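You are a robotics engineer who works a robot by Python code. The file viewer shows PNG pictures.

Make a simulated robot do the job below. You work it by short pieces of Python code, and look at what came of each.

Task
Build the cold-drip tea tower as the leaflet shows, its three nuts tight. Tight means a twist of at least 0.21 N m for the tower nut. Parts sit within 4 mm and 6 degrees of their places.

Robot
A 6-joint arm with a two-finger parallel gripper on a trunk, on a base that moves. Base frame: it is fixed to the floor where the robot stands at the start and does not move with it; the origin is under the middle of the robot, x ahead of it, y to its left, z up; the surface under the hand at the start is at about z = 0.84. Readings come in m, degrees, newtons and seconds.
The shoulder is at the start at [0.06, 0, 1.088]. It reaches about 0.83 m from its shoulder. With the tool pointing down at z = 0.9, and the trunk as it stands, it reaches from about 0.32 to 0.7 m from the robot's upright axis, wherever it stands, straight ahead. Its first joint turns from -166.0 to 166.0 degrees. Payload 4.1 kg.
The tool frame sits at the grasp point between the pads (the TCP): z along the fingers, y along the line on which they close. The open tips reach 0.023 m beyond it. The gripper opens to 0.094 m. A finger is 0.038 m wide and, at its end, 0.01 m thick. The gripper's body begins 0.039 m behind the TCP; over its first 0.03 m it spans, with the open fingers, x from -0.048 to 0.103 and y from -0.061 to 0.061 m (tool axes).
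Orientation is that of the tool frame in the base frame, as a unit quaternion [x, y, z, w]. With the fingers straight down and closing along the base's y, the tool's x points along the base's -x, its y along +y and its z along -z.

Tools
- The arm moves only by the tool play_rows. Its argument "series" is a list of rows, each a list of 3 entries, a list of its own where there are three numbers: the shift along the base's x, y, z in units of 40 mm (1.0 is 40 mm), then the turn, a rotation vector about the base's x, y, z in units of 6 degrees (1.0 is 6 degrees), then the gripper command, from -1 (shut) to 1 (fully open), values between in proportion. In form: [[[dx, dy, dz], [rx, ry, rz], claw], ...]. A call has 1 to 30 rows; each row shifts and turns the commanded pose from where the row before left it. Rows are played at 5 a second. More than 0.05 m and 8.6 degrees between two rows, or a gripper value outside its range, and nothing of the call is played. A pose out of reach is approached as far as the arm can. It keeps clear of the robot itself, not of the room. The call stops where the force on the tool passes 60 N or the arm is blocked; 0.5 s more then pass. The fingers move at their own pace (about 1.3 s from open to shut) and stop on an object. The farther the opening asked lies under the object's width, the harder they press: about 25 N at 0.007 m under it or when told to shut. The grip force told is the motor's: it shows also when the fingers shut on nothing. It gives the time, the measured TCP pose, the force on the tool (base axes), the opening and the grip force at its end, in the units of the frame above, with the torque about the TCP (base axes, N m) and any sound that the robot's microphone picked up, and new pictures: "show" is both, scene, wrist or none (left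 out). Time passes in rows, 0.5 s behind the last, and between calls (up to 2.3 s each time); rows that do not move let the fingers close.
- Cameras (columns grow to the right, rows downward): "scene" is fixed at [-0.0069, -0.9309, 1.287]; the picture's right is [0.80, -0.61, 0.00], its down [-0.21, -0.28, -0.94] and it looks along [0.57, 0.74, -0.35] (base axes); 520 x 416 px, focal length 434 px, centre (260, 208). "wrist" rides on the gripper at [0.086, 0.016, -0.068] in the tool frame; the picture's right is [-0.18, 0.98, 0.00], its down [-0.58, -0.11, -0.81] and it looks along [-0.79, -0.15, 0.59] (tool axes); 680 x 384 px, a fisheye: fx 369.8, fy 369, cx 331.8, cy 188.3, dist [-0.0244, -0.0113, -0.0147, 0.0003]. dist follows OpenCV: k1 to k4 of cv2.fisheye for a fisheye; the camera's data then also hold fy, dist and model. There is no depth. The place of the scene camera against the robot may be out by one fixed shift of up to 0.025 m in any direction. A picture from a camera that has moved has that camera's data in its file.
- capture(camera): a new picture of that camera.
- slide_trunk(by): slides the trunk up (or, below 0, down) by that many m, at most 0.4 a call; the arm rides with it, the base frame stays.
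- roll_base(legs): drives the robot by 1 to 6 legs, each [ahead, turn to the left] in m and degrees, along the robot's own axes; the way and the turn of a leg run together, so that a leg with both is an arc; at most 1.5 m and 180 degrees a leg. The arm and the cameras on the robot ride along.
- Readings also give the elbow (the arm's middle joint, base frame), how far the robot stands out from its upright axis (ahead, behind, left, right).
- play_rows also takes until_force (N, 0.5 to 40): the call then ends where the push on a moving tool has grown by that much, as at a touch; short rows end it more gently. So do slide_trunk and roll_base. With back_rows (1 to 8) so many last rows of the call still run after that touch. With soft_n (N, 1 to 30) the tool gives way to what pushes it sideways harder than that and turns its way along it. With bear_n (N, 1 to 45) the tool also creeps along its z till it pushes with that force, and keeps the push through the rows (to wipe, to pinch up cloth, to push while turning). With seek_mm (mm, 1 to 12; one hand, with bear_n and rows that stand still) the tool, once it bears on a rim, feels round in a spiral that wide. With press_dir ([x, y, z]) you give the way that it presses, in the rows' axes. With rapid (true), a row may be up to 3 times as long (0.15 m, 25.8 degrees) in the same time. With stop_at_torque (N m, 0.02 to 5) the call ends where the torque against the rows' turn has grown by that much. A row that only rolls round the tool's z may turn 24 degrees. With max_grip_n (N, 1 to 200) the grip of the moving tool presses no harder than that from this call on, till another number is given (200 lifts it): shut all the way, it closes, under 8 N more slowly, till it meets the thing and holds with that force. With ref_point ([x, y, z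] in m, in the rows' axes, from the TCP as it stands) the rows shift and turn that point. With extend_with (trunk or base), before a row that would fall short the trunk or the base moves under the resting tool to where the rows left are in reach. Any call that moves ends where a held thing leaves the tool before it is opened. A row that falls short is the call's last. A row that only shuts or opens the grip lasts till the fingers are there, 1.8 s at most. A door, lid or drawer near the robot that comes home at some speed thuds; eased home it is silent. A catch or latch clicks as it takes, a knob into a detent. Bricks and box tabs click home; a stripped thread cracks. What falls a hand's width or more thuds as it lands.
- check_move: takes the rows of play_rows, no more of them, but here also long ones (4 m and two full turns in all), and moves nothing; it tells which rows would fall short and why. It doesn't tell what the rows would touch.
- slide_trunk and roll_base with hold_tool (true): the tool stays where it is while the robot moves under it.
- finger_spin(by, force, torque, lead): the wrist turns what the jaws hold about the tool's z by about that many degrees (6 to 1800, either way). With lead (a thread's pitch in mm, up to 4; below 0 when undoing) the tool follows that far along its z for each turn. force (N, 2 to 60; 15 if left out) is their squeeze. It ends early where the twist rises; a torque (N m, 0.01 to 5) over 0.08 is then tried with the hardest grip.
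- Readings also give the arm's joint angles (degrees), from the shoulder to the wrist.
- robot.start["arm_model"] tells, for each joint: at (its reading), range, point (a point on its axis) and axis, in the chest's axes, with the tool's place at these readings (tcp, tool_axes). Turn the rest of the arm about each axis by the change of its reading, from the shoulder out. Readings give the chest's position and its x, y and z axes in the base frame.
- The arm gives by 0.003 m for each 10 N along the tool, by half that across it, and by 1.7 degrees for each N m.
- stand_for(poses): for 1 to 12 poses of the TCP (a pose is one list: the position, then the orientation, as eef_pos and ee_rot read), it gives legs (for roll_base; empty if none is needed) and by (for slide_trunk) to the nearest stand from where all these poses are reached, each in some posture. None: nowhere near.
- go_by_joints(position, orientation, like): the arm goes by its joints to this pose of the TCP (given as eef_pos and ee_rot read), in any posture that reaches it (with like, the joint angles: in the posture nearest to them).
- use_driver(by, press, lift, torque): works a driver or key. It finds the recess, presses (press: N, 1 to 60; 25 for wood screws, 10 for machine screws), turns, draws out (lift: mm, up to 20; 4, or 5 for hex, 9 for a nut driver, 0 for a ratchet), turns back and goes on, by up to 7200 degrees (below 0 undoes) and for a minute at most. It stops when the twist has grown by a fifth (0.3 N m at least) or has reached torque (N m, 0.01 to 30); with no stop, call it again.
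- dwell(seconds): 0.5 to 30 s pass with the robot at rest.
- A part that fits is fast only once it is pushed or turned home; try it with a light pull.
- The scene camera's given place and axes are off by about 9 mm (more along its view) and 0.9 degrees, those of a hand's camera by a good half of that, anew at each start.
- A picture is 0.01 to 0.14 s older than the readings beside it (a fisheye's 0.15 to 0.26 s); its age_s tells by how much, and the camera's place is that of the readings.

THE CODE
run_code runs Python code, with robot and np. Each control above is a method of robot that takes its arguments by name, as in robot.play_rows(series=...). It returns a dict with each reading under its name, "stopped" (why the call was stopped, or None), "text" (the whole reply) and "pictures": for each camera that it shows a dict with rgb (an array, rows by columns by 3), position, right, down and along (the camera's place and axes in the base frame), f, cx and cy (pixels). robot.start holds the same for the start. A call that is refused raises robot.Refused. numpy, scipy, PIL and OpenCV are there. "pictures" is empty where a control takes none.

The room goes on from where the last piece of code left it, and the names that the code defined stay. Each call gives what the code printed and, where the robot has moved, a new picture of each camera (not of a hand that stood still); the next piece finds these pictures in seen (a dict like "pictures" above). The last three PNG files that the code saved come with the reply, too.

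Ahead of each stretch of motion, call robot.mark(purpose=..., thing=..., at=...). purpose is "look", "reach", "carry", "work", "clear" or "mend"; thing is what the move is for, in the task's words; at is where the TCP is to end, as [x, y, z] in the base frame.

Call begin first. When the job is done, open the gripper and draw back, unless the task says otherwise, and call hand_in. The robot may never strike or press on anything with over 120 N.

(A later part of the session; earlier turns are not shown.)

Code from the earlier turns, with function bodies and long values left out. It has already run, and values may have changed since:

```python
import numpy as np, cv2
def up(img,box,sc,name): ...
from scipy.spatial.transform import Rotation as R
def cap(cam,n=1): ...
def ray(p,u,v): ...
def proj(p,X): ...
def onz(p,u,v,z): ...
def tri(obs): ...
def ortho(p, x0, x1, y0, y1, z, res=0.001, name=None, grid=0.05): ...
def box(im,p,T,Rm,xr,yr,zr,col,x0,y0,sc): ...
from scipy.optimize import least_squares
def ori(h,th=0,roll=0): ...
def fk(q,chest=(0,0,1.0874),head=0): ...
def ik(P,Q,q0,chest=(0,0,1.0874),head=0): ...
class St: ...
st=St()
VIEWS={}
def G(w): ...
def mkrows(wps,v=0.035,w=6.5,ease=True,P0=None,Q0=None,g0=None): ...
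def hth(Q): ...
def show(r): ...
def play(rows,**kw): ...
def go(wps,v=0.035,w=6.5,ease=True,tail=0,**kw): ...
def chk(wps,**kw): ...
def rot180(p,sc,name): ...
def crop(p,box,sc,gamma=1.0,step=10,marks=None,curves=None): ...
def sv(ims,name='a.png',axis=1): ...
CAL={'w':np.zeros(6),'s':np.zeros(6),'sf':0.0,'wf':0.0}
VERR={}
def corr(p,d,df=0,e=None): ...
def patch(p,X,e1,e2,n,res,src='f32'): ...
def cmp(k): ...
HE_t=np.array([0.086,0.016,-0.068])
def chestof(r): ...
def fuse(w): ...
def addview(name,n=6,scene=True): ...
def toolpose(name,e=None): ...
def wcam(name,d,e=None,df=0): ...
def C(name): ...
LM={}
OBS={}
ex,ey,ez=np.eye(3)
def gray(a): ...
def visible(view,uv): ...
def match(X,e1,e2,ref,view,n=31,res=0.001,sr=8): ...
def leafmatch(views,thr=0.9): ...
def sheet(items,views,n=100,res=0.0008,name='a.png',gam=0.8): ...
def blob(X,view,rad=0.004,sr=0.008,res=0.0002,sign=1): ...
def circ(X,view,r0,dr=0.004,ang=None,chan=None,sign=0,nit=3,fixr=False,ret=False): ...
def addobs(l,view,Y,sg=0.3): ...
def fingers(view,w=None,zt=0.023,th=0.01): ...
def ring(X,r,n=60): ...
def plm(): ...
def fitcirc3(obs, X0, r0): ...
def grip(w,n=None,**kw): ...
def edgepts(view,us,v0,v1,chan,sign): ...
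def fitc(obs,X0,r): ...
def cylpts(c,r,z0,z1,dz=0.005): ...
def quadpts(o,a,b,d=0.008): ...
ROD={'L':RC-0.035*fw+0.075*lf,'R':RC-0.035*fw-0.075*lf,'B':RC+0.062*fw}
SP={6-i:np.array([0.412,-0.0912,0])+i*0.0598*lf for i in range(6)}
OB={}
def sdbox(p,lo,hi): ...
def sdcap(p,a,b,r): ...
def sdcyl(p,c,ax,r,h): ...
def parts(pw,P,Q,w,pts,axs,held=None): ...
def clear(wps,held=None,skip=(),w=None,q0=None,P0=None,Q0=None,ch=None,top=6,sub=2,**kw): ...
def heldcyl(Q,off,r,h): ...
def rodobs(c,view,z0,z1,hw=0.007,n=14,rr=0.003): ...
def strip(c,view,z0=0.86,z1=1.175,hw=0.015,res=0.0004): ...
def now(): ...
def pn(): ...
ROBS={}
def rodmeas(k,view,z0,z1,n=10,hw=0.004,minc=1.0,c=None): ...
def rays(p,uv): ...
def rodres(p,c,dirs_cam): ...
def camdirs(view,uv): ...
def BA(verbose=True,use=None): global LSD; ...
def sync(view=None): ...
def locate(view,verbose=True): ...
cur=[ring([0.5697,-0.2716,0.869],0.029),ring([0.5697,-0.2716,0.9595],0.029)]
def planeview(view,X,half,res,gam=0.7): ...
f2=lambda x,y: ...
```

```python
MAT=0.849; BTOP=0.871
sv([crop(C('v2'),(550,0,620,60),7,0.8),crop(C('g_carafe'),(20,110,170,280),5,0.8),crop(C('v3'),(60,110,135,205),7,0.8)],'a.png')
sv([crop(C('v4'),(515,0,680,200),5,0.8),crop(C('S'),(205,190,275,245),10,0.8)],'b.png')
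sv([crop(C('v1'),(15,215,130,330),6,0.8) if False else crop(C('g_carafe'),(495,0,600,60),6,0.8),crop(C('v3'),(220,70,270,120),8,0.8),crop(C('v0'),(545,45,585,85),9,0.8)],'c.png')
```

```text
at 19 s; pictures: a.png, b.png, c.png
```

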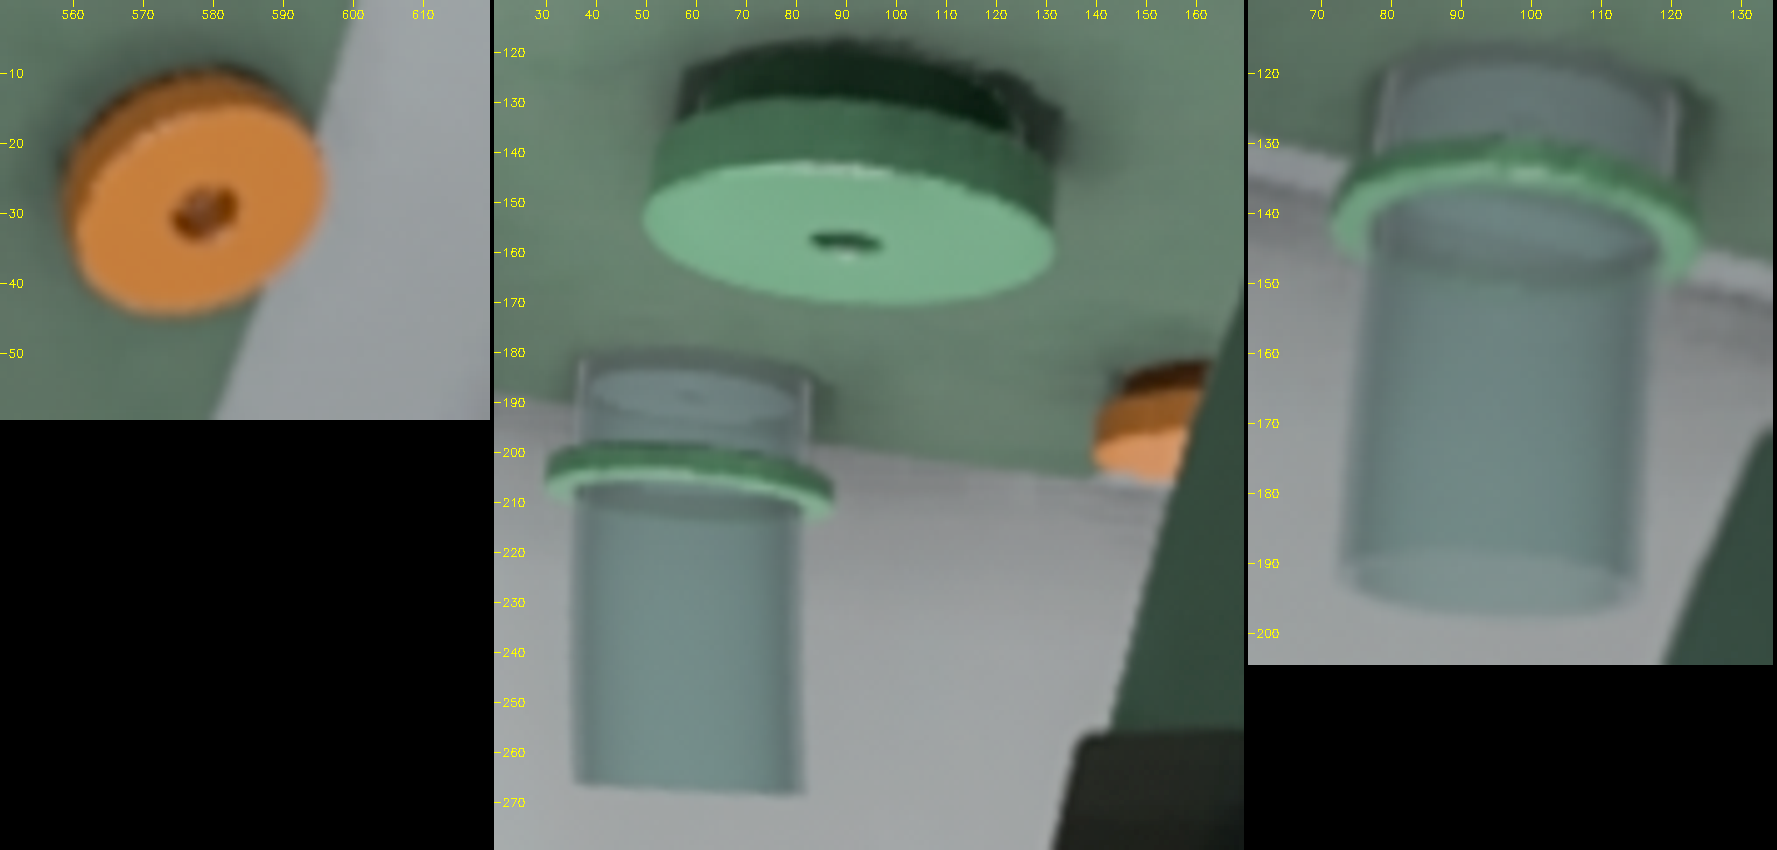

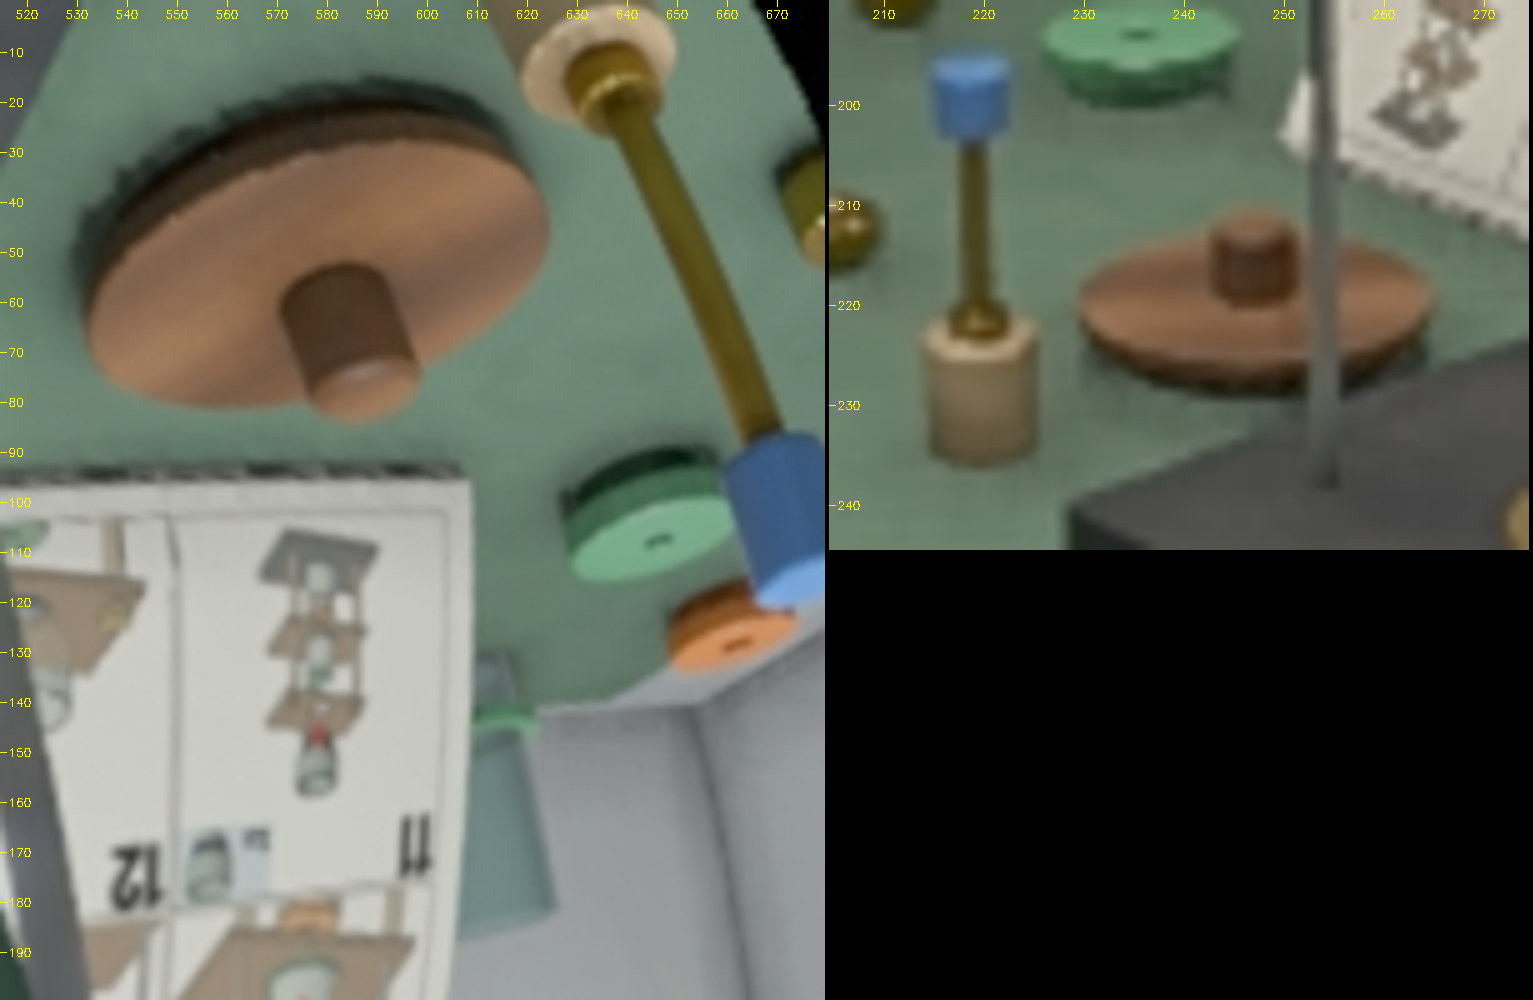

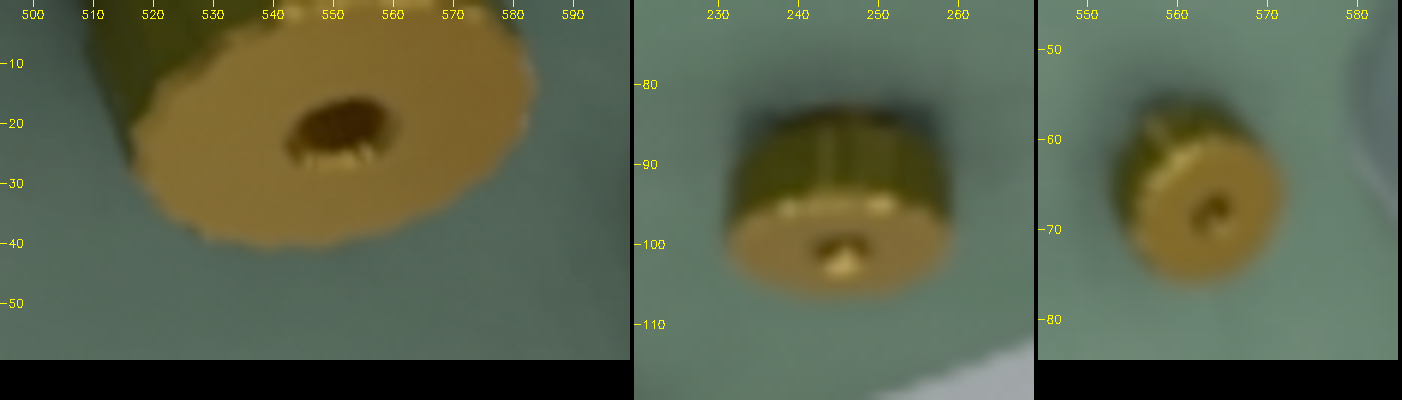

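```python
print('gcup collar top',tri([(C('g_carafe'),58.7,208.5),(C('v3'),97.7,143),(C('v2'),511.5,70)]))
print('gcup top',tri([(C('g_carafe'),58.7,267.5),(C('v3'),94.3,192.7)]))
print('wlid knob',tri([(C('v4'),587,77.5),(C('S'),247,212.7),(C('v1'),*f2(562,711))]))
print('valve top',tri([(C('v4'),677,116),(C('S'),218.6,196.3)]))
print('valve stand top',tri([(C('v4'),634.3,13),(C('S'),219.6,222.8),(C('v0'),967/2-.5,113/2-.5)]))
print('nut2',tri([(C('v3'),245.4,101),(C('v0'),622.7,125.7),(C('S'),211.2,187.7)]))
print('nut1',tri([(C('v0'),564,68.2),(C('S'),205,210.8)]))
print('nut3',tri([(C('g_carafe'),551,21),(C('S'),158.7,210.5)]),onz(C('g_carafe'),551,21,0.863))
for v in ['v2','v1']: print(circ(LM['orange'],v,0.029,0.004,chan=(1,0,-1),sign=-1,ang=[(-70,80)]),circ(LM['orange'],v,0.029,0.003,chan=(1,1,1),sign=-1,ang=[(150,260)]))
for v in ['v3','g_carafe']: print(circ(LM['green'],v,0.028,0.004,chan=(1,1,1),sign=-1))
for k,c in ROD.items(): OB['rod'+k]=cylpts(c,0.003,BTOP,1.154,0.003)
CC=np.array([0.570,-0.2712,0]); OB['carafe']=cylpts(CC,0.030,BTOP,0.957)
```

```text
gcup collar top (array([0.838 , 0.1529, 0.8759]), [array([1. , 0.4]), array([ 1.3, -0.3]), array([-1.8,  0.8])])
gcup top (array([0.8398, 0.1523, 0.9347]), [array([0.1, 0.1]), array([-0.1, -0.1])])
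wlid knob (array([ 0.5944, -0.0779,  0.8812]), [array([ 0.4, -0.5]), array([ 0.1, -0.1]), array([-0.1,  0.1])])
valve top (array([ 0.5048, -0.0889,  0.9472]), [array([-0.3,  0. ]), array([-0.1, -0. ])])
valve stand top (array([ 0.5019, -0.0937,  0.8808]), [array([ 0.8, -0.1]), array([-0. ,  0.2]), array([-0.2,  0.7])])
nut2 (array([0.6546, 0.203 , 0.8655]), [array([-0.4, -1.2]), array([ 0.4, -0.1]), array([ 0.1, -0.3])])
nut1 (array([0.5343, 0.0342, 0.866 ]), [array([-0. ,  0.2]), array([-0.1,  0.1])])
nut3 (array([0.436 , 0.1109, 0.8663]), [array([0.4, 0.8]), array([0.1, 0.1])]) [0.4344 0.1157 0.863 ]
(array([0.7636, 0.246 , 0.8659]), np.float64(0.02973180470343531), 0.44, 50) (array([0.765 , 0.2465, 0.8659]), np.float64(0.030212813415675076), 0.3, 37)
(array([0.7661, 0.2473, 0.8659]), np.float64(0.028374287238467202), 0.56, 50) (array([0.7625, 0.2464, 0.8659]), np.float64(0.028183375038985714), 0.31, 37)
(array([0.6818, 0.107 , 0.8672]), np.float64(0.028693926621876226), 0.27, 90)
(array([0.682 , 0.1069, 0.8672]), np.float64(0.029097058486460287), 0.45, 90)
at 19 s; pictures: none, as the robot has not moved
```

```python
OB['gcup']=cylpts((0.839,0.1525),0.028,MAT,0.935); OB['valve']=cylpts((0.503,-0.092),0.011,MAT,0.948); OB['wlid']=cylpts((0.5944,-0.078),0.047,MAT,0.882)
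NUT={1:np.array([0.5343,0.0342,0.8655]),2:np.array([0.6546,0.203,0.8655]),3:np.array([0.436,0.111,0.8655])}
for k,c in NUT.items(): OB['nut%d'%k]=cylpts(c,0.013,MAT,0.866)
ch7=(np.array([0.07,0,1.0874]),0)
def pose_clear(P,Q,w,q0,ch,held=None,skip=(),top=4):
    q,e=ik(np.array(P,float),Q,q0,*ch); _,_,pts,axs=fk(q,*ch); res=[]
    for k,A in OB.items():
        if k in skip: continue
        for part,d in parts(A[:,:3],np.array(P,float),Q,w,pts,axs,held).items(): res.append((round((d-A[:,3]).min()*1000),part,k))
    print(np.round(P,3),hth(Q)[:2],q,e,'wrist',np.round(pts[5],2),sorted(res)[:top]); return q
q0=[0,30,0,90,0,30,0]
pose_clear([0.764,0.247,0.878],ori(15,25),0.075,q0,ch7)
pose_clear([0.839,0.1525,0.915],ori(12,40),0.075,q0,ch7,skip=['gcup'])
pose_clear([0.52,-0.523,0.88],ori(95,0),0.05,q0,ch7)
for k in (6,5,4):
    for h in (0,30,60,-30,-60):
        pose_clear([*SP[k][:2],0.95],ori(h,60),0.04,[0,30,0,120,h,-30 if h==0 else 30,-h],ch7,skip=['sp%d'%j for j in range(k,7)])
for k,hs in (('L',(0,-20,-40)),('R',(0,-20,20)),('B',(-70,-85,-100))):
    for h in hs:
        for z in (0.972,1.27): pose_clear([*ROD[k][:2],z],ori(h,60),0.03,[0,30,0,120,h,-30,-h],ch7,skip=['rod'+k])
```

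```text
[0.764 0.247 0.878] [15. 25.] [-22.1  65.8   0.   55.6  -5.3  34.   10.8] 0.0 wrist [0.69 0.23 1.04] [(21, 'cam', 'nut2'), (33, 'fing', 'gcup'), (40, 'brk', 'nut2'), (46, 'rail', 'gcup')]
[0.839 0.152 0.915] [12. 40.] [-12.2  65.7   0.   53.4  -0.3  20.9   0.4] 0.0 wrist [0.73 0.13 1.05] [(51, 'wrist', 'leaflet'), (53, 'body', 'leaflet'), (53, 'cam', 'nut2'), (55, 'flange', 'leaflet')]
[ 0.52  -0.523  0.88 ] [95.  0.] [  53.3   86.     0.    12.8   -0.    81.2 -148.3] 0.07 wrist [ 0.52 -0.52  1.06] [(77, 'fore', 'rodR'), (100, 'body', 'base'), (106, 'wrist', 'rodR'), (116, 'fing', 'base')]
[ 0.412 -0.091  0.95 ] [ 0. 60.] [ 39.8  26.1   0.  147.  -50.4 -54.1   9.9] 83.94 wrist [ 0.32 -0.16  1.02] [(15, 'fing', 'sp5'), (19, 'body', 'sp5'), (24, 'rail', 'sp5'), (54, 'fing', 'valve')]
[ 0.412 -0.091  0.95 ] [30. 60.] [  48.7   23.3    0.   147.    93.2   59.2 -167.6] 21.7 wrist [ 0.29 -0.19  1.03] [(10, 'fing', 'sp5'), (40, 'fing', 'valve'), (42, 'body', 'sp5'), (45, 'rail', 'sp5')]
[ 0.412 -0.091  0.95 ] [60. 60.] [  47.5   26.6    0.   136.7   64.5   66.2 -162.5] 0.0 wrist [ 0.34 -0.22  1.04] [(11, 'fing', 'sp5'), (36, 'fing', 'valve'), (61, 'body', 'sp5'), (65, 'rail', 'sp5')]
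[ 0.412 -0.091  0.95 ] [-30.  60.] [  0.8  26.2   0.  147.   38.5 -52.5  -8.3] 93.05 wrist [ 0.38 -0.    1.02] [(-3, 'body', 'sp5'), (1, 'wrist', 'sp4'), (4, 'fing', 'sp5'), (5, 'rail', 'sp5')]
[ 0.412 -0.091  0.95 ] [-60.  60.] [-12.3  23.9   0.  147.  -98.7  58.4 167.8] 34.83 wrist [0.37 0.05 1.03] [(-23, 'body', 'sp5'), (-5, 'rail', 'sp5'), (1, 'body', 'sp4'), (3, 'fing', 'sp5')]
[ 0.406 -0.032  0.95 ] [ 0. 60.] [ 20.3  27.8   0.  147.  -28.2 -52.4   6.2] 115.94 wrist [ 0.36 -0.08  1.01] [(15, 'fing', 'sp4'), (19, 'body', 'sp4'), (24, 'rail', 'sp4'), (56, 'wrist', 'sp4')]
[ 0.406 -0.032  0.95 ] [30. 60.] [  38.9   25.5    0.   147.   100.4   58.8 -168.3] 60.12 wrist [ 0.32 -0.16  1.02] [(10, 'fing', 'sp4'), (42, 'body', 'sp4'), (45, 'rail', 'sp4'), (59, 'fing', 'valve')]
[ 0.406 -0.032  0.95 ] [60. 60.] [  39.4   22.9    0.   145.4   74.3   62.6 -166.9] 0.0 wrist [ 0.33 -0.16  1.04] [(11, 'fing', 'sp4'), (61, 'body', 'sp4'), (65, 'rail', 'sp4'), (67, 'fing', 'sp3')]
[ 0.406 -0.032  0.95 ] [-30.  60.] [ -22.1   27.1    0.   147.  -116.1   56.9  169.5] 87.89 wrist [0.36 0.09 1.02] [(-3, 'body', 'sp4'), (2, 'wrist', 'sp3'), (4, 'fing', 'sp4'), (5, 'rail', 'sp4')]
[ 0.406 -0.032  0.95 ] [-60.  60.] [-27.   23.4   0.  147.  -85.1  60.7 167.8] 22.21 wrist [0.35 0.11 1.03] [(-23, 'body', 'sp4'), (-5, 'rail', 'sp4'), (1, 'body', 'sp3'), (3, 'fing', 'sp4')]
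[0.401 0.028 0.95 ] [ 0. 60.] [-19.9  28.5   0.  147.   27.8 -53.   -5.9] 121.87 wrist [0.36 0.08 1.01] [(-2, 'wrist', 'sp3'), (4, 'fore', 'sp3'), (12, 'wrist', 'sp2'), (15, 'fing', 'sp3')]
[0.401 0.028 0.95 ] [30. 60.] [  24.3   27.5    0.   147.   113.6   57.6 -169.6] 90.89 wrist [ 0.35 -0.1   1.02] [(10, 'fing', 'sp3'), (42, 'body', 'sp3'), (45, 'rail', 'sp3'), (67, 'fing', 'sp2')]
[0.401 0.028 0.95 ] [60. 60.] [  28.5   23.6    0.   147.    83.5   61.1 -167.9] 24.75 wrist [ 0.35 -0.12  1.03] [(11, 'fing', 'sp3'), (61, 'body', 'sp3'), (65, 'rail', 'sp3'), (67, 'fing', 'sp2')]
[0.401 0.028 0.95 ] [-30.  60.] [-39.2  26.    0.  147.  -99.8  59.1 168.5] 65.85 wrist [0.32 0.16 1.02] [(-3, 'body', 'sp3'), (4, 'fing', 'sp3'), (5, 'rail', 'sp3'), (22, 'wrist', 'sp1')]
[0.401 0.028 0.95 ] [-60.  60.] [-39.6  22.4   0.  146.6 -74.5  62.4 167.8] 0.0 wrist [0.32 0.16 1.04] [(-23, 'body', 'sp3'), (-5, 'rail', 'sp3'), (1, 'body', 'sp2'), (3, 'fing', 'sp3')]
[ 0.528 -0.2    0.972] [ 0. 60.] [ 39.3  23.4   0.  134.7 -51.5 -44.5  19.7] 0.0 wrist [ 0.37 -0.2   1.06] [(16, 'fing', 'carafe'), (61, 'body', 'carafe'), (61, 'body', 'valve'), (62, 'body', 'sp6')]
[ 0.528 -0.2    1.27 ] [ 0. 60.] [  39.3  -10.2    0.   113.6 -121.2  -39.8  106. ] 0.0 wrist [ 0.37 -0.2   1.36] [(130, 'fing', 'rodB'), (145, 'fing', 'rodR'), (162, 'body', 'rodR'), (175, 'rail', 'rodR')]
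[ 0.528 -0.2    0.972] [-20.  60.] [ 30.2  21.2   0.  139.2 -13.5 -40.7   5.2] 0.0 wrist [ 0.38 -0.15  1.06] [(19, 'cam', 'sp6'), (19, 'fing', 'carafe'), (37, 'brk', 'sp6'), (37, 'wrist', 'sp6')]
[ 0.528 -0.2    1.27 ] [-20.  60.] [ 30.2 -14.4   0.  117.4  27.3  19.4 -31.1] 0.0 wrist [ 0.38 -0.15  1.36] [(137, 'fing', 'rodB'), (144, 'fing', 'rodR'), (179, 'body', 'rodR'), (189, 'rail', 'rodR')]
[ 0.528 -0.2    0.972] [-40.  60.] [ 19.9  21.6   0.  138.3  26.7 -41.5 -10.3] 0.0 wrist [ 0.41 -0.1   1.06] [(9, 'cam', 'sp6'), (23, 'cam', 'valve'), (26, 'fing', 'carafe'), (27, 'brk', 'sp6')]
[ 0.528 -0.2    1.27 ] [-40.  60.] [ 19.9 -13.5   0.  116.6 -44.5  25.1  52. ] 0.0 wrist [ 0.41 -0.1   1.36] [(139, 'fing', 'rodB'), (147, 'fing', 'rodR'), (197, 'body', 'rodR'), (199, 'body', 'rodB')]
[ 0.542 -0.349  0.972] [ 0. 60.] [ 53.4  36.3   0.  109.1 -78.5 -45.2  39.9] 0.0 wrist [ 0.39 -0.35  1.06] [(19, 'fing', 'carafe'), (52, 'body', 'carafe'), (58, 'rail', 'carafe'), (64, 'cam', 'base')]
[ 0.542 -0.349  1.27 ] [ 0. 60.] [  53.4   11.4    0.    89.4 -119.5  -53.1   99.3] 0.0 wrist [ 0.39 -0.35  1.36] [(126, 'fing', 'rodB'), (147, 'fing', 'rodL'), (152, 'cam', 'rodL'), (153, 'body', 'rodL')]
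[ 0.542 -0.349  0.972] [-20.  60.] [ 47.9  32.3   0.  117.1 -45.1 -34.9  24.6] 0.0 wrist [ 0.4  -0.3   1.06] [(22, 'fing', 'carafe'), (33, 'body', 'carafe'), (42, 'rail', 'carafe'), (53, 'cam', 'base')]
[ 0.542 -0.349  1.27 ] [-20.  60.] [  47.9    5.     0.    97.4 -128.7  -31.3  118.3] 0.0 wrist [ 0.4  -0.3   1.36] [(120, 'cam', 'rodL'), (123, 'fing', 'rodB'), (136, 'brk', 'rodL'), (140, 'body', 'rodL')]
[ 0.542 -0.349  0.972] [20. 60.] [  56.3   42.4    0.    97.2 -101.3  -59.1   47.2] 0.0 wrist [ 0.4  -0.4   1.06] [(17, 'fing', 'carafe'), (64, 'cam', 'base'), (68, 'body', 'carafe'), (72, 'rail', 'carafe')]
[ 0.542 -0.349  1.27 ] [20. 60.] [  56.3   20.7    0.    76.8 -119.1  -74.4   90.3] 0.0 wrist [ 0.4  -0.4   1.36] [(133, 'fing', 'rodB'), (144, 'fing', 'rodL'), (170, 'body', 'rodL'), (181, 'rail', 'rodL')]
[ 0.632 -0.266  0.972] [-70.  60.] [ 15.2  40.1   0.  101.7 -96.7  45.5 134.9] 0.0 wrist [ 0.58 -0.12  1.06] [(0, 'fing', 'carafe'), (11, 'body', 'carafe'), (20, 'rail', 'carafe'), (26, 'cam', 'wlid')]
[ 0.632 -0.266  1.27 ] [-70.  60.] [ 15.2  17.2   0.   81.7 -59.5  55.2  79.5] 0.0 wrist [ 0.58 -0.12  1.36] [(93, 'cam', 'rodL'), (109, 'brk', 'rodL'), (120, 'body', 'rodL'), (123, 'fing', 'rodR')]
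[ 0.632 -0.266  0.972] [-85.  60.] [ 13.1  44.9   0.   92.4 -80.2  56.7 129.4] 0.0 wrist [ 0.62 -0.11  1.06] [(1, 'fing', 'carafe'), (24, 'body', 'carafe'), (28, 'cam', 'wlid'), (30, 'rail', 'carafe')]
[ 0.632 -0.266  1.27 ] [-85.  60.] [ 13.1  24.5   0.   71.3 -60.3  71.5  86. ] 0.0 wrist [ 0.62 -0.11  1.36] [(115, 'cam', 'rodL'), (121, 'body', 'rodL'), (125, 'fing', 'rodR'), (133, 'brk', 'rodL')]
[ 0.632 -0.266  0.972] [-100.   60.] [ 12.3  50.7   0.   80.9 -67.9  69.  126.9] 0.0 wrist [ 0.66 -0.12  1.06] [(-1, 'fing', 'carafe'), (33, 'cam', 'leaflet'), (36, 'body', 'carafe'), (37, 'cam', 'base')]
[ 0.632 -0.266  1.27 ] [-100.   60.] [ 12.3  33.7   0.   57.2 -60.   87.6  89.6] 0.0 wrist [ 0.66 -0.12  1.36] [(126, 'body', 'rodL'), (128, 'fing', 'rodR'), (131, 'fing', 'rodL'), (137, 'cam', 'rodL')]
at 19 s; pictures: none, as the robot has not moved
```

```python
a=[strip(ROD['L'],'v1',1.12,1.165,0.01,0.00006),strip(ROD['B'],'v2',1.12,1.165,0.01,0.00006),strip(ROD['L'],'S',1.12,1.165,0.01,0.00006),planeview('v3',LM['sp4'],0.014,0.00006,1.0)]
sv(a)
for v,l in [('v3','sp4'),('v3','sp3'),('v0','sp6')]: print(circ(LM[l],v,0.0038,0.002,chan=(1,1,1),sign=1),circ(LM[l],v,0.009,0.002,chan=(1,1,1),sign=-1))
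for v,l in [('v4','p1L'),('v4','p1B')]: print(circ(LM[l],v,0.0038,0.002,chan=(1,1,1),sign=1))
```

```text
(array([0.4015, 0.0274, 0.9753]), np.float64(0.003278760539805429), 0.18, 90) (array([0.4016, 0.0275, 0.9753]), np.float64(0.00814308196628801), 0.18, 88)
(array([0.3959, 0.0867, 0.9753]), np.float64(0.002905029241283718), 0.21, 90) (array([0.3962, 0.0872, 0.9753]), np.float64(0.00885672475325966), 0.32, 65)
(array([ 0.4124, -0.0912,  0.9753]), np.float64(0.0032117775129968003), 0.17, 90) (array([ 0.4124, -0.0912,  0.9753]), np.float64(0.00790240807877496), 0.18, 90)
(array([ 0.5054, -0.443 ,  0.8721]), np.float64(0.003814792931300613), 0.15, 90)
(array([ 0.6087, -0.5086,  0.8721]), np.float64(0.003649433178047642), 0.22, 90)
at 19 s; pictures: a.png
```

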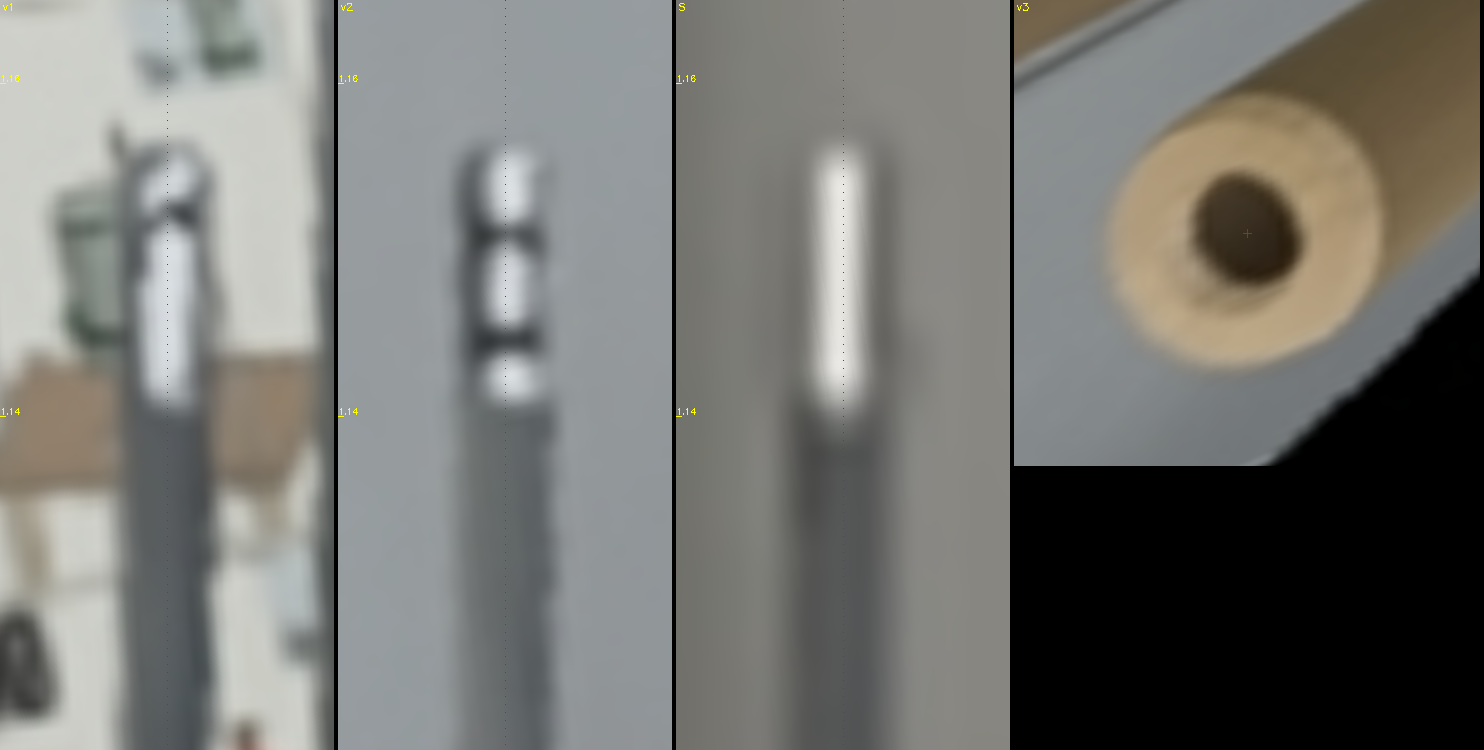

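```python
for k,c in SP.items(): OB['sp%d'%k]=cylpts(c,0.0082,MAT,0.9753)
OB['carafe']=cylpts(CC,0.030,BTOP,0.967)
for adv in (0.07,):
  ch7=(np.array([adv,0,1.0874]),0)
  for k in (6,5,4):
    for h in (50,65,80):
        pose_clear([*SP[k][:2],0.963],ori(h,55),0.036,[30,30,0,120,70,60,-150],ch7,skip=['sp%d'%j for j in range(k,7)],top=2)
  for k,hs,sk in (('L',(0,15,30),['sp6']),('R',(0,15,30),['sp6','sp5']),('B',(-70,-85),['sp6','sp5','sp4'])):
    for h in hs:
        for z in (0.985,1.275): pose_clear([*ROD[k][:2],z],ori(h,55),0.026,[30,30,0,120,70,60,-130] if k!='B' else [10,30,0,100,-70,60,100],ch7,skip=['rod'+k]+sk,top=2)
```

```text
[ 0.412 -0.091  0.963] [50. 55.] [  47.    18.6    0.   142.6   71.1   59.3 -158.2] 0.0 wrist [ 0.32 -0.2   1.06] [(8, 'fing', 'sp5'), (40, 'fing', 'valve')]
[ 0.412 -0.091  0.963] [65. 55.] [  45.2   22.3    0.   135.4   58.    65.  -156.9] 0.0 wrist [ 0.35 -0.22  1.06] [(14, 'fing', 'sp5'), (41, 'fing', 'valve')]
[ 0.412 -0.091  0.963] [80. 55.] [  42.3   25.9    0.   128.4   47.1   70.9 -157.2] 0.0 wrist [ 0.39 -0.23  1.06] [(20, 'fing', 'sp5'), (45, 'fing', 'valve')]
[ 0.406 -0.032  0.963] [50. 55.] [  38.    16.8    0.   147.    78.8   56.8 -159.2] 18.48 wrist [ 0.33 -0.16  1.06] [(8, 'fing', 'sp4'), (60, 'body', 'sp4')]
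[ 0.406 -0.032  0.963] [65. 55.] [  37.1   17.9    0.   143.9   66.8   60.6 -159.5] 0.0 wrist [ 0.35 -0.16  1.06] [(14, 'fing', 'sp4'), (68, 'body', 'sp4')]
[ 0.406 -0.032  0.963] [80. 55.] [  34.8   21.6    0.   136.9   54.5   66.  -158.6] 0.0 wrist [ 0.38 -0.17  1.06] [(20, 'fing', 'sp4'), (54, 'body', 'valve')]
[0.401 0.028 0.963] [50. 55.] [  25.9   17.3    0.   147.    87.1   54.1 -157.4] 49.66 wrist [ 0.36 -0.11  1.06] [(8, 'fing', 'sp3'), (60, 'body', 'sp3')]
[0.401 0.028 0.963] [65. 55.] [  26.3   16.8    0.   147.    75.9   57.7 -159.6] 17.14 wrist [ 0.36 -0.11  1.06] [(14, 'fing', 'sp3'), (68, 'body', 'sp3')]
[0.401 0.028 0.963] [80. 55.] [  25.1   18.1    0.   143.6   64.2   61.5 -159.8] 0.0 wrist [ 0.38 -0.12  1.06] [(20, 'fing', 'sp3'), (73, 'body', 'sp3')]
[ 0.528 -0.2    0.985] [ 0. 55.] [  38.3   19.3    0.   133.6  121.5   36.6 -151.8] 0.0 wrist [ 0.38 -0.2   1.09] [(19, 'fing', 'carafe'), (63, 'body', 'carafe')]
[ 0.528 -0.2    1.275] [ 0. 55.] [ 38.3  -9.4   0.  109.7  48.5  42.7 -64.1] 0.0 wrist [ 0.38 -0.2   1.38] [(135, 'fing', 'rodB'), (149, 'fing', 'rodR')]
[ 0.528 -0.2    0.985] [15. 55.] [  42.6   22.6    0.   127.9   98.1   44.3 -143.4] 0.0 wrist [ 0.39 -0.24  1.09] [(21, 'fing', 'carafe'), (51, 'body', 'carafe')]
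[ 0.528 -0.2    1.275] [15. 55.] [ 42.6  -4.2   0.  104.6  54.9  57.7 -79.4] 0.0 wrist [ 0.39 -0.24  1.38] [(131, 'fing', 'rodB'), (151, 'fing', 'rodR')]
[ 0.528 -0.2    0.985] [30. 55.] [  45.    26.7    0.   120.5   80.5   53.4 -139.3] 0.0 wrist [ 0.4  -0.27  1.09] [(24, 'fing', 'carafe'), (37, 'body', 'carafe')]
[ 0.528 -0.2    1.275] [30. 55.] [ 45.    2.1   0.   97.7  56.2  72.2 -89.6] 0.0 wrist [ 0.4  -0.27  1.38] [(129, 'fing', 'rodB'), (148, 'body', 'rodR')]
[ 0.542 -0.349  0.985] [ 0. 55.] [  52.6   33.5    0.   108.1   92.9   40.7 -130.7] 0.0 wrist [ 0.4  -0.35  1.09] [(21, 'fing', 'carafe'), (55, 'body', 'carafe')]
[ 0.542 -0.349  1.275] [ 0. 55.] [ 52.6  12.2   0.   85.4  52.3  55.3 -73.2] 0.0 wrist [ 0.4  -0.35  1.38] [(132, 'fing', 'rodB'), (151, 'fing', 'rodL')]
[ 0.542 -0.349  0.985] [15. 55.] [  54.9   37.8    0.   100.    77.1   52.1 -126.9] 0.0 wrist [ 0.4  -0.39  1.09] [(19, 'fing', 'carafe'), (66, 'body', 'carafe')]
[ 0.542 -0.349  1.275] [15. 55.] [ 54.9  18.7   0.   76.6  54.7  70.5 -82.6] 0.0 wrist [ 0.4  -0.39  1.38] [(136, 'fing', 'rodB'), (149, 'fing', 'rodL')]
[ 0.542 -0.349  0.985] [30. 55.] [  55.8   43.1    0.    90.1   65.2   64.1 -126.1] 0.0 wrist [ 0.42 -0.42  1.09] [(20, 'fing', 'carafe'), (77, 'body', 'carafe')]
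[ 0.542 -0.349  1.275] [30. 55.] [ 55.8  26.6   0.   65.   55.   85.6 -89. ] 0.0 wrist [ 0.42 -0.42  1.38] [(141, 'fing', 'rodB'), (149, 'fing', 'rodL')]
[ 0.632 -0.266  0.985] [-70.  55.] [ 16.   37.4   0.  100.7 -88.   41.5 125.5] 0.0 wrist [ 0.58 -0.13  1.09] [(3, 'fing', 'carafe'), (17, 'body', 'carafe')]
[ 0.632 -0.266  1.275] [-70.  55.] [ 16.   18.1   0.   77.4 -51.6  57.7  72.3] 0.0 wrist [ 0.58 -0.13  1.38] [(102, 'cam', 'rodL'), (119, 'brk', 'rodL')]
[ 0.632 -0.266  0.985] [-85.  55.] [ 14.   42.2   0.   91.9 -73.6  53.9 122.6] 0.0 wrist [ 0.62 -0.12  1.09] [(3, 'fing', 'carafe'), (28, 'body', 'carafe')]
[ 0.632 -0.266  1.275] [-85.  55.] [ 13.9  25.2   0.   67.2 -54.1  73.1  80.9] 0.0 wrist [ 0.62 -0.12  1.38] [(123, 'cam', 'rodL'), (129, 'body', 'rodL')]
at 19 s; pictures: none, as the robot has not moved
```

```python
wp1=[((0.545,-0.274,0.968),None,G(0.076)),((0.465,-0.27,1.02),None),((0.46,-0.15,1.07),ori(10,25)),((0.53,0.06,1.07),ori(15,25)),((0.61,0.215,1.02),ori(15,22))]
clear(wp1,g0=G(0.076),skip=['base'])
robot.mark(purpose='clear',thing='carafe with orange band',at=[0.465,-0.27,1.02])
grip(0.076)
```

```text
21 rows; ik err 0 q end [-22.2  36.1   0.   83.4  -4.3  38.8  10. ] max dq [5.4 6.4 0.  6.9 3.2 1.6 6.9] min [-22.2   3.7   0.   83.4  -4.3  31.7 -70. ] max [ 39.9  42.9   0.  121.8  31.1  38.9  10. ]
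   [('rail', 'carafe', -1, 0), ('body', 'carafe', -1, 0), ('fing', 'carafe', 7, 0), ('fing', 'rodL', 16, 3), ('fing', 'rodR', 18, 1), ('rail', 'rodL', 18, 2)]
t 19.8 stop None P [0.5686, -0.2702, 0.9362] err mm [ 0.   0.  -0.1] hth [ 7.15 25.   -0.06] F [0.4, 0.4, 0.1] M [-0.02, -0.02, 0.03] w 0.0759 gf 0.1 q [32.8, 43.0, 0.0, 88.1, 29.7, 32.9, -62.9] chest [0.0004, -0.0001, 1.0874]
   > mean force: [0.19, -0.37, -0.38]
   > joints allow a turn about the tool's z of: [230.0, -110.0]
at 20 s; pictures: scene, wrist
```

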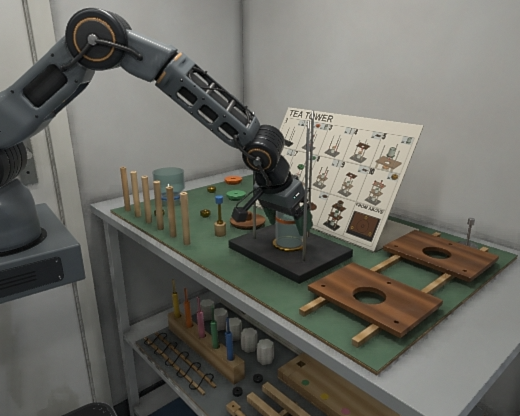

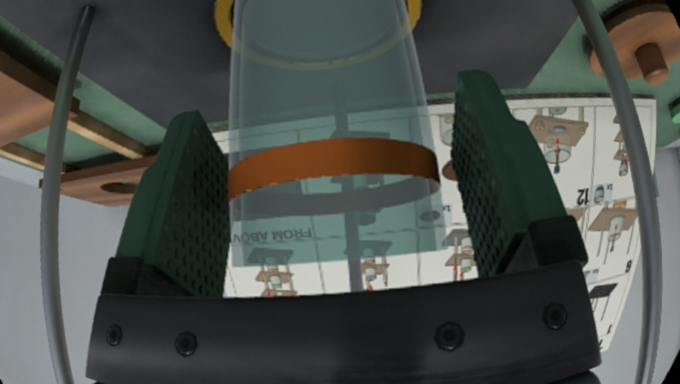

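```python
wp1=[((0.545,-0.274,0.968),None,G(0.076)),((0.465,-0.27,1.02),None),((0.46,-0.15,1.07),ori(10,25)),((0.53,0.06,1.06),ori(15,25)),((0.615,0.222,0.99),ori(15,22),G(0.078))]
clear(wp1,skip=['base','carafe'])
rows=mkrows(wp1)[0]
robot.mark(purpose='reach',thing='orange lid',at=[0.764,0.247,0.878])
play(rows)
def roll(legs,**kw):
    r=robot.roll_base(legs=legs,**kw); st.r=r; st.P,st.Q=now(); show(r); print(r['robot x, y, heading'],r['stands out'],chestof(r)); return r
roll([[0.07,0]])
addview('v8'); cmp_=VIEWS['v8']; print(cmp_['P'],cmp_['Pf']); rot180(VIEWS['v8'],2,'a.png')
```

```text
21 rows; ik err 0 q end [-22.7  39.8   0.   82.6  -4.9  35.9  11.1] max dq [5.6 6.6 0.  7.1 3.2 1.7 6.9] min [-22.7   3.8   0.   82.6  -4.9  30.4 -70.1] max [ 40.   42.9   0.  122.   31.   38.9  11.1]
   [('fing', 'rodL', 17, 3), ('fing', 'rodR', 18, 1), ('rail', 'rodL', 18, 2), ('rail', 'rodR', 18, 1), ('wrist', 'rodL', 19, 0), ('body', 'rodL', 28, 2)]
t 24.6 stop None P [0.6138, 0.2209, 0.9894] err mm [-1.2 -1.1 -0.6] hth [14.62 21.96 -0.03] F [-0.3, 0.0, -0.4] M [0.03, -0.01, -0.01] w 0.078 gf 0.0 q [-22.6, 39.8, 0.0, 82.7, -5.1, 35.9, 11.5] chest [0.0004, 0.0001, 1.0874]
   > joints allow a turn about the tool's z of: [160.0, -180.0]
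t 26.0 stop None P [0.6846, 0.2204, 0.9906] err mm [ 0.6 -1.6 -0.4] hth [14.64 21.97  0.08] F [-0.2, 0.2, -0.4] M [-0.01, 0.0, -0.03] w 0.078 gf 0.1 q [-22.6, 39.7, 0.0, 82.8, -5.0, 35.8, 11.5] chest [0.0696, 0.0019, 1.0887]
[0.0701, -0.0015, -0.4] [0.651, 0.255, 0.277, 0.268] (array([0.0696, 0.0019, 1.0887]), np.float64(0.005729577932209639))
[0.6846 0.2204 0.9906] [0.684  0.2217 0.9907]
at 26 s; pictures: scene, wrist, a.png
```

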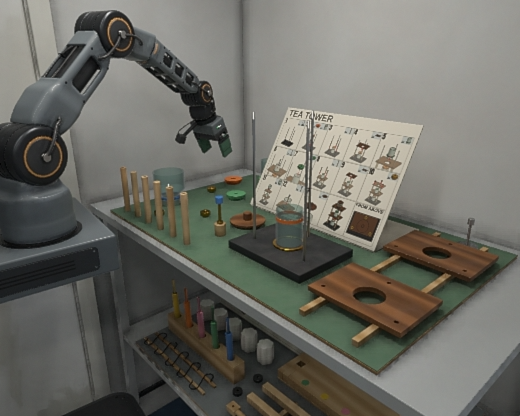

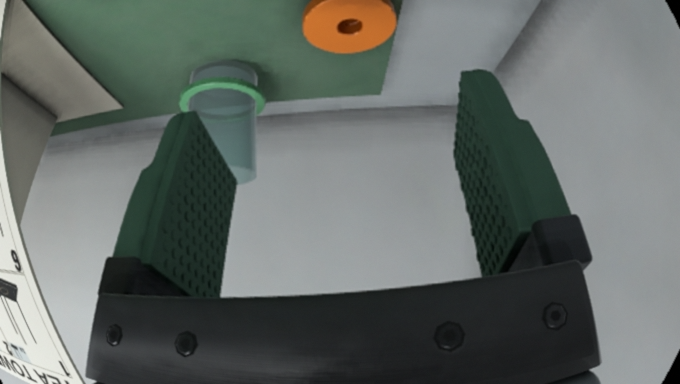

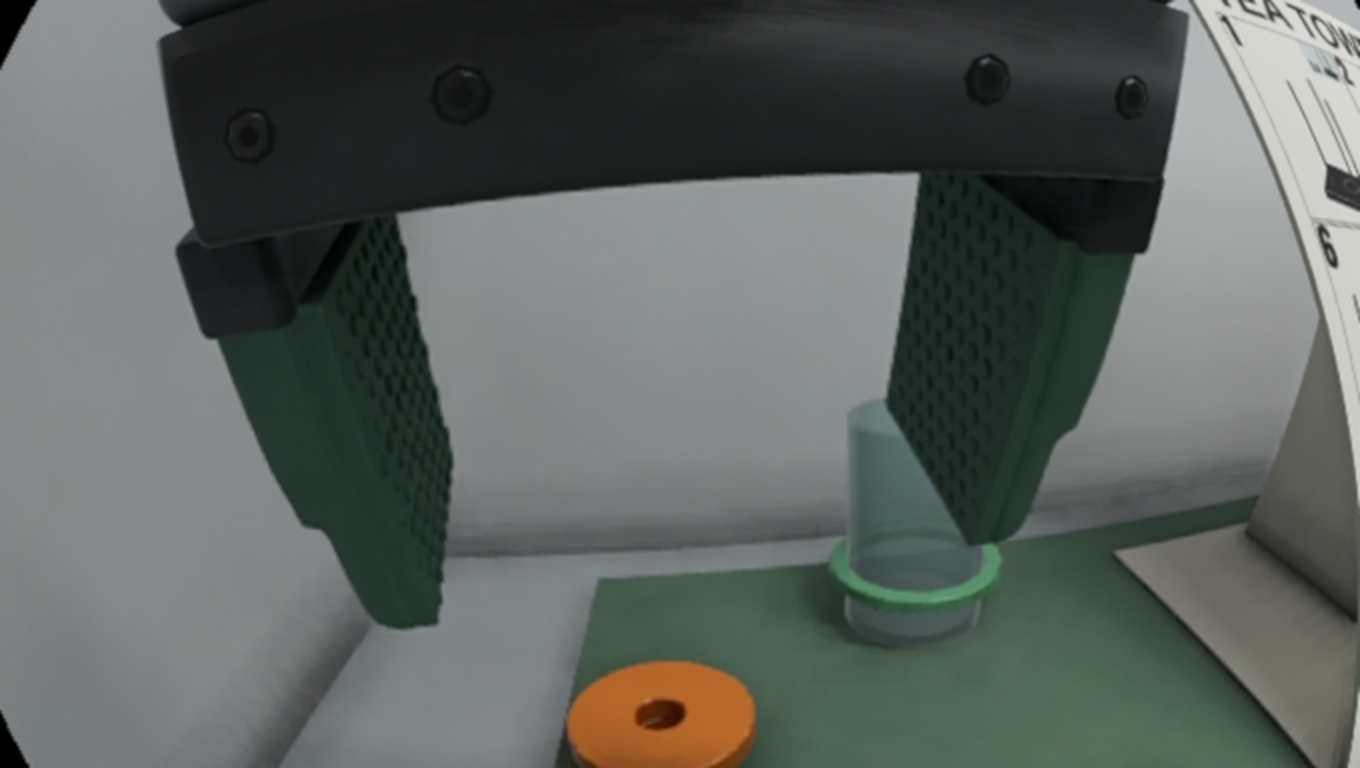

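```python
print(st.r['trunk travel left (down, up)'],st.r['chest axes'])
STAND={'res':[]}
def fkraw(r):
    ch,hd=chestof(r); return fk(r['joint angles'],ch,hd)[:2]
def note_read(r):
    p,_=fkraw(r); d=np.array(r['eef_pos'])-p
    if not STAND['res'] or np.linalg.norm(np.array(r['eef_pos'])-STAND.get('last',0))>0.0005: STAND['res'].append((d,1.0))
    STAND['last']=np.array(r['eef_pos'])
def bias():
    W=sum(w for _,w in STAND['res'])+0.7; return sum((d*w for d,w in STAND['res']),np.zeros(3))/W
def now():
    r=st.r; p,q=fkraw(r); return (np.array(r['eef_pos'])+3*(p+bias()))/4, R.concatenate([R.from_quat(r['ee_rot']),q]).mean()
def fuse(w):
    p,r,_,_=fk(w['q'],*w['ch']); pc=w['position']-w['Q'].apply(HE_t); w['fk']=p; STAND['res'].append((pc-p,1.0))
    w['Pf']=(w['P']+pc+3*(p+bias()))/5; w['Qf']=R.concatenate([w['Q'],r]).mean()
_show=show
def show(r): note_read(r); _show(r)
def roll(legs,**kw):
    r=robot.roll_base(legs=legs,**kw); st.r=r; STAND['res']=[]; show(r); st.P,st.Q=now(); print(r['robot x, y, heading'],r['stands out'],chestof(r)); return r
def trunk(by,**kw):
    r=robot.slide_trunk(by=by,**kw); st.r=r; STAND['res']=[]; show(r); st.P,st.Q=now(); print(r['trunk travel left (down, up)'],chestof(r)); return r
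def vis_bias(view,w=4.0):
    STAND['res'].append((toolpose(view)[0]-VIEWS[view]['fk'],w)); print('   bias',np.round(bias()*1000,1))
note_read(st.r); fuse(VIEWS['v8']); print(bias()); sync('v8')
a=circ(LM['orange'],'v8',0.029,0.004,chan=(1,0,-1),sign=-1,ang=[(-70,100)]); print(a)
print(circ(LM['orange'],'v8',0.029,0.003,chan=(1,1,1)))
print(circ(LM['orange'],'v8',0.007,0.003,chan=(1,1,1),sign=1))
print(circ([0.839,0.1525,0.8745],'v8',0.032,0.004,chan=(-1,2,-1),sign=-1,ang=[(60,130),(230,300)]))
sv(planeview('v8',LM['orange'],0.045,0.00015,1.0))
```

```text
[-0.518, 0.072] [[1.0, 0.0001, 0.0002], [-0.0001, 1.0, -0.0001], [-0.0002, 0.0001, 1.0]]
[ 0.0004 -0.0015 -0.0007]
(array([0.7645, 0.2485, 0.8659]), np.float64(0.02932829520623128), 0.26, 57)
(array([0.7643, 0.2484, 0.8659]), np.float64(0.02955835505360432), 0.19, 71)
(array([0.7642, 0.2483, 0.8659]), np.float64(0.007890676422314717), 0.22, 90)
(array([0.8463, 0.1546, 0.8745]), np.float64(0.035115144184044385), 0.26, 43)
at 26 s; pictures: a.png
```

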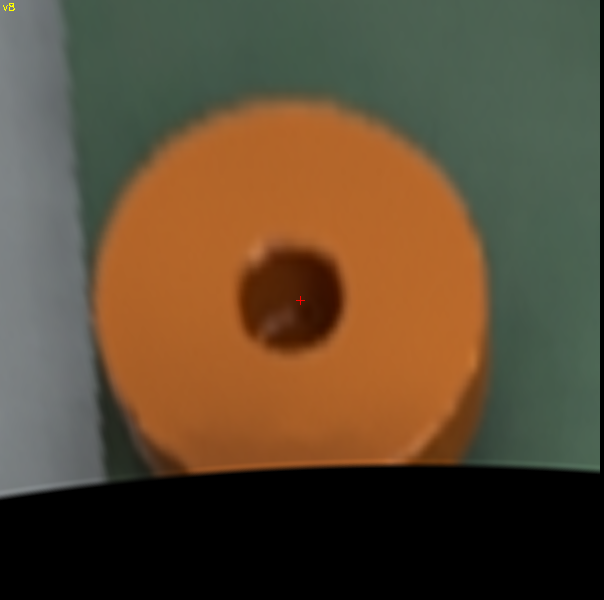

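```python
def hv(h): return np.array([np.cos(np.radians(h)),np.sin(np.radians(h)),0])
LID=np.array([0.7643,0.2483,0.866]); T=LID+0.0037*hv(15); T[2]=0.8858
wp=[(T+[-0.018,-0.005,0.035],ori(15,25)),(T,None)]
clear(wp,skip=['base'])
go(wp,v=0.028,tail=2); pn(); addview('v9'); print(toolpose('v9')[0]-T)
sv([crop(C('v9'),(170,0,500,200),3,0.8),crop(C('S:v9'),(215,150,265,195),12,0.8)])
```

```text
6 rows; ik err 0 q end [-21.9  66.    0.   53.8  -5.1  35.4  10.4] max dq [0.1 5.6 0.  6.1 0.2 0.6 0.3] min [-22.4  39.7   0.   53.8  -5.3  34.6  10.4] max [-21.9  66.    0.   82.9  -4.9  35.7  11.2]
   [('cam', 'nut2', 29, 6), ('fing', 'gcup', 32, 6), ('cam', 'bowl', 42, 2), ('rail', 'gcup', 44, 6), ('brk', 'nut2', 47, 6), ('body', 'gcup', 48, 6)]
t 27.9 stop None P [0.7677, 0.2492, 0.8867] err mm [-0.2 -0.1  0.9] hth [15.17 24.92 -0.06] F [-0.4, 0.0, -0.2] M [-0.01, -0.01, -0.02] w 0.078 gf 0.1 q [-22.1, 66.0, 0.0, 53.5, -5.0, 35.9, 10.4] chest [0.0695, 0.0019, 1.0887]
   > mean force: [0.4, 0.17, -0.32]
   > joints allow a turn about the tool's z of: [160.0, -180.0]
   now [0.7677 0.2494 0.8869] [15.14 24.9  -0.03] d mm [-0.1  0.2  1.1]
[0.0001 0.0007 0.0008]
at 28 s; pictures: scene, wrist, a.png
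```

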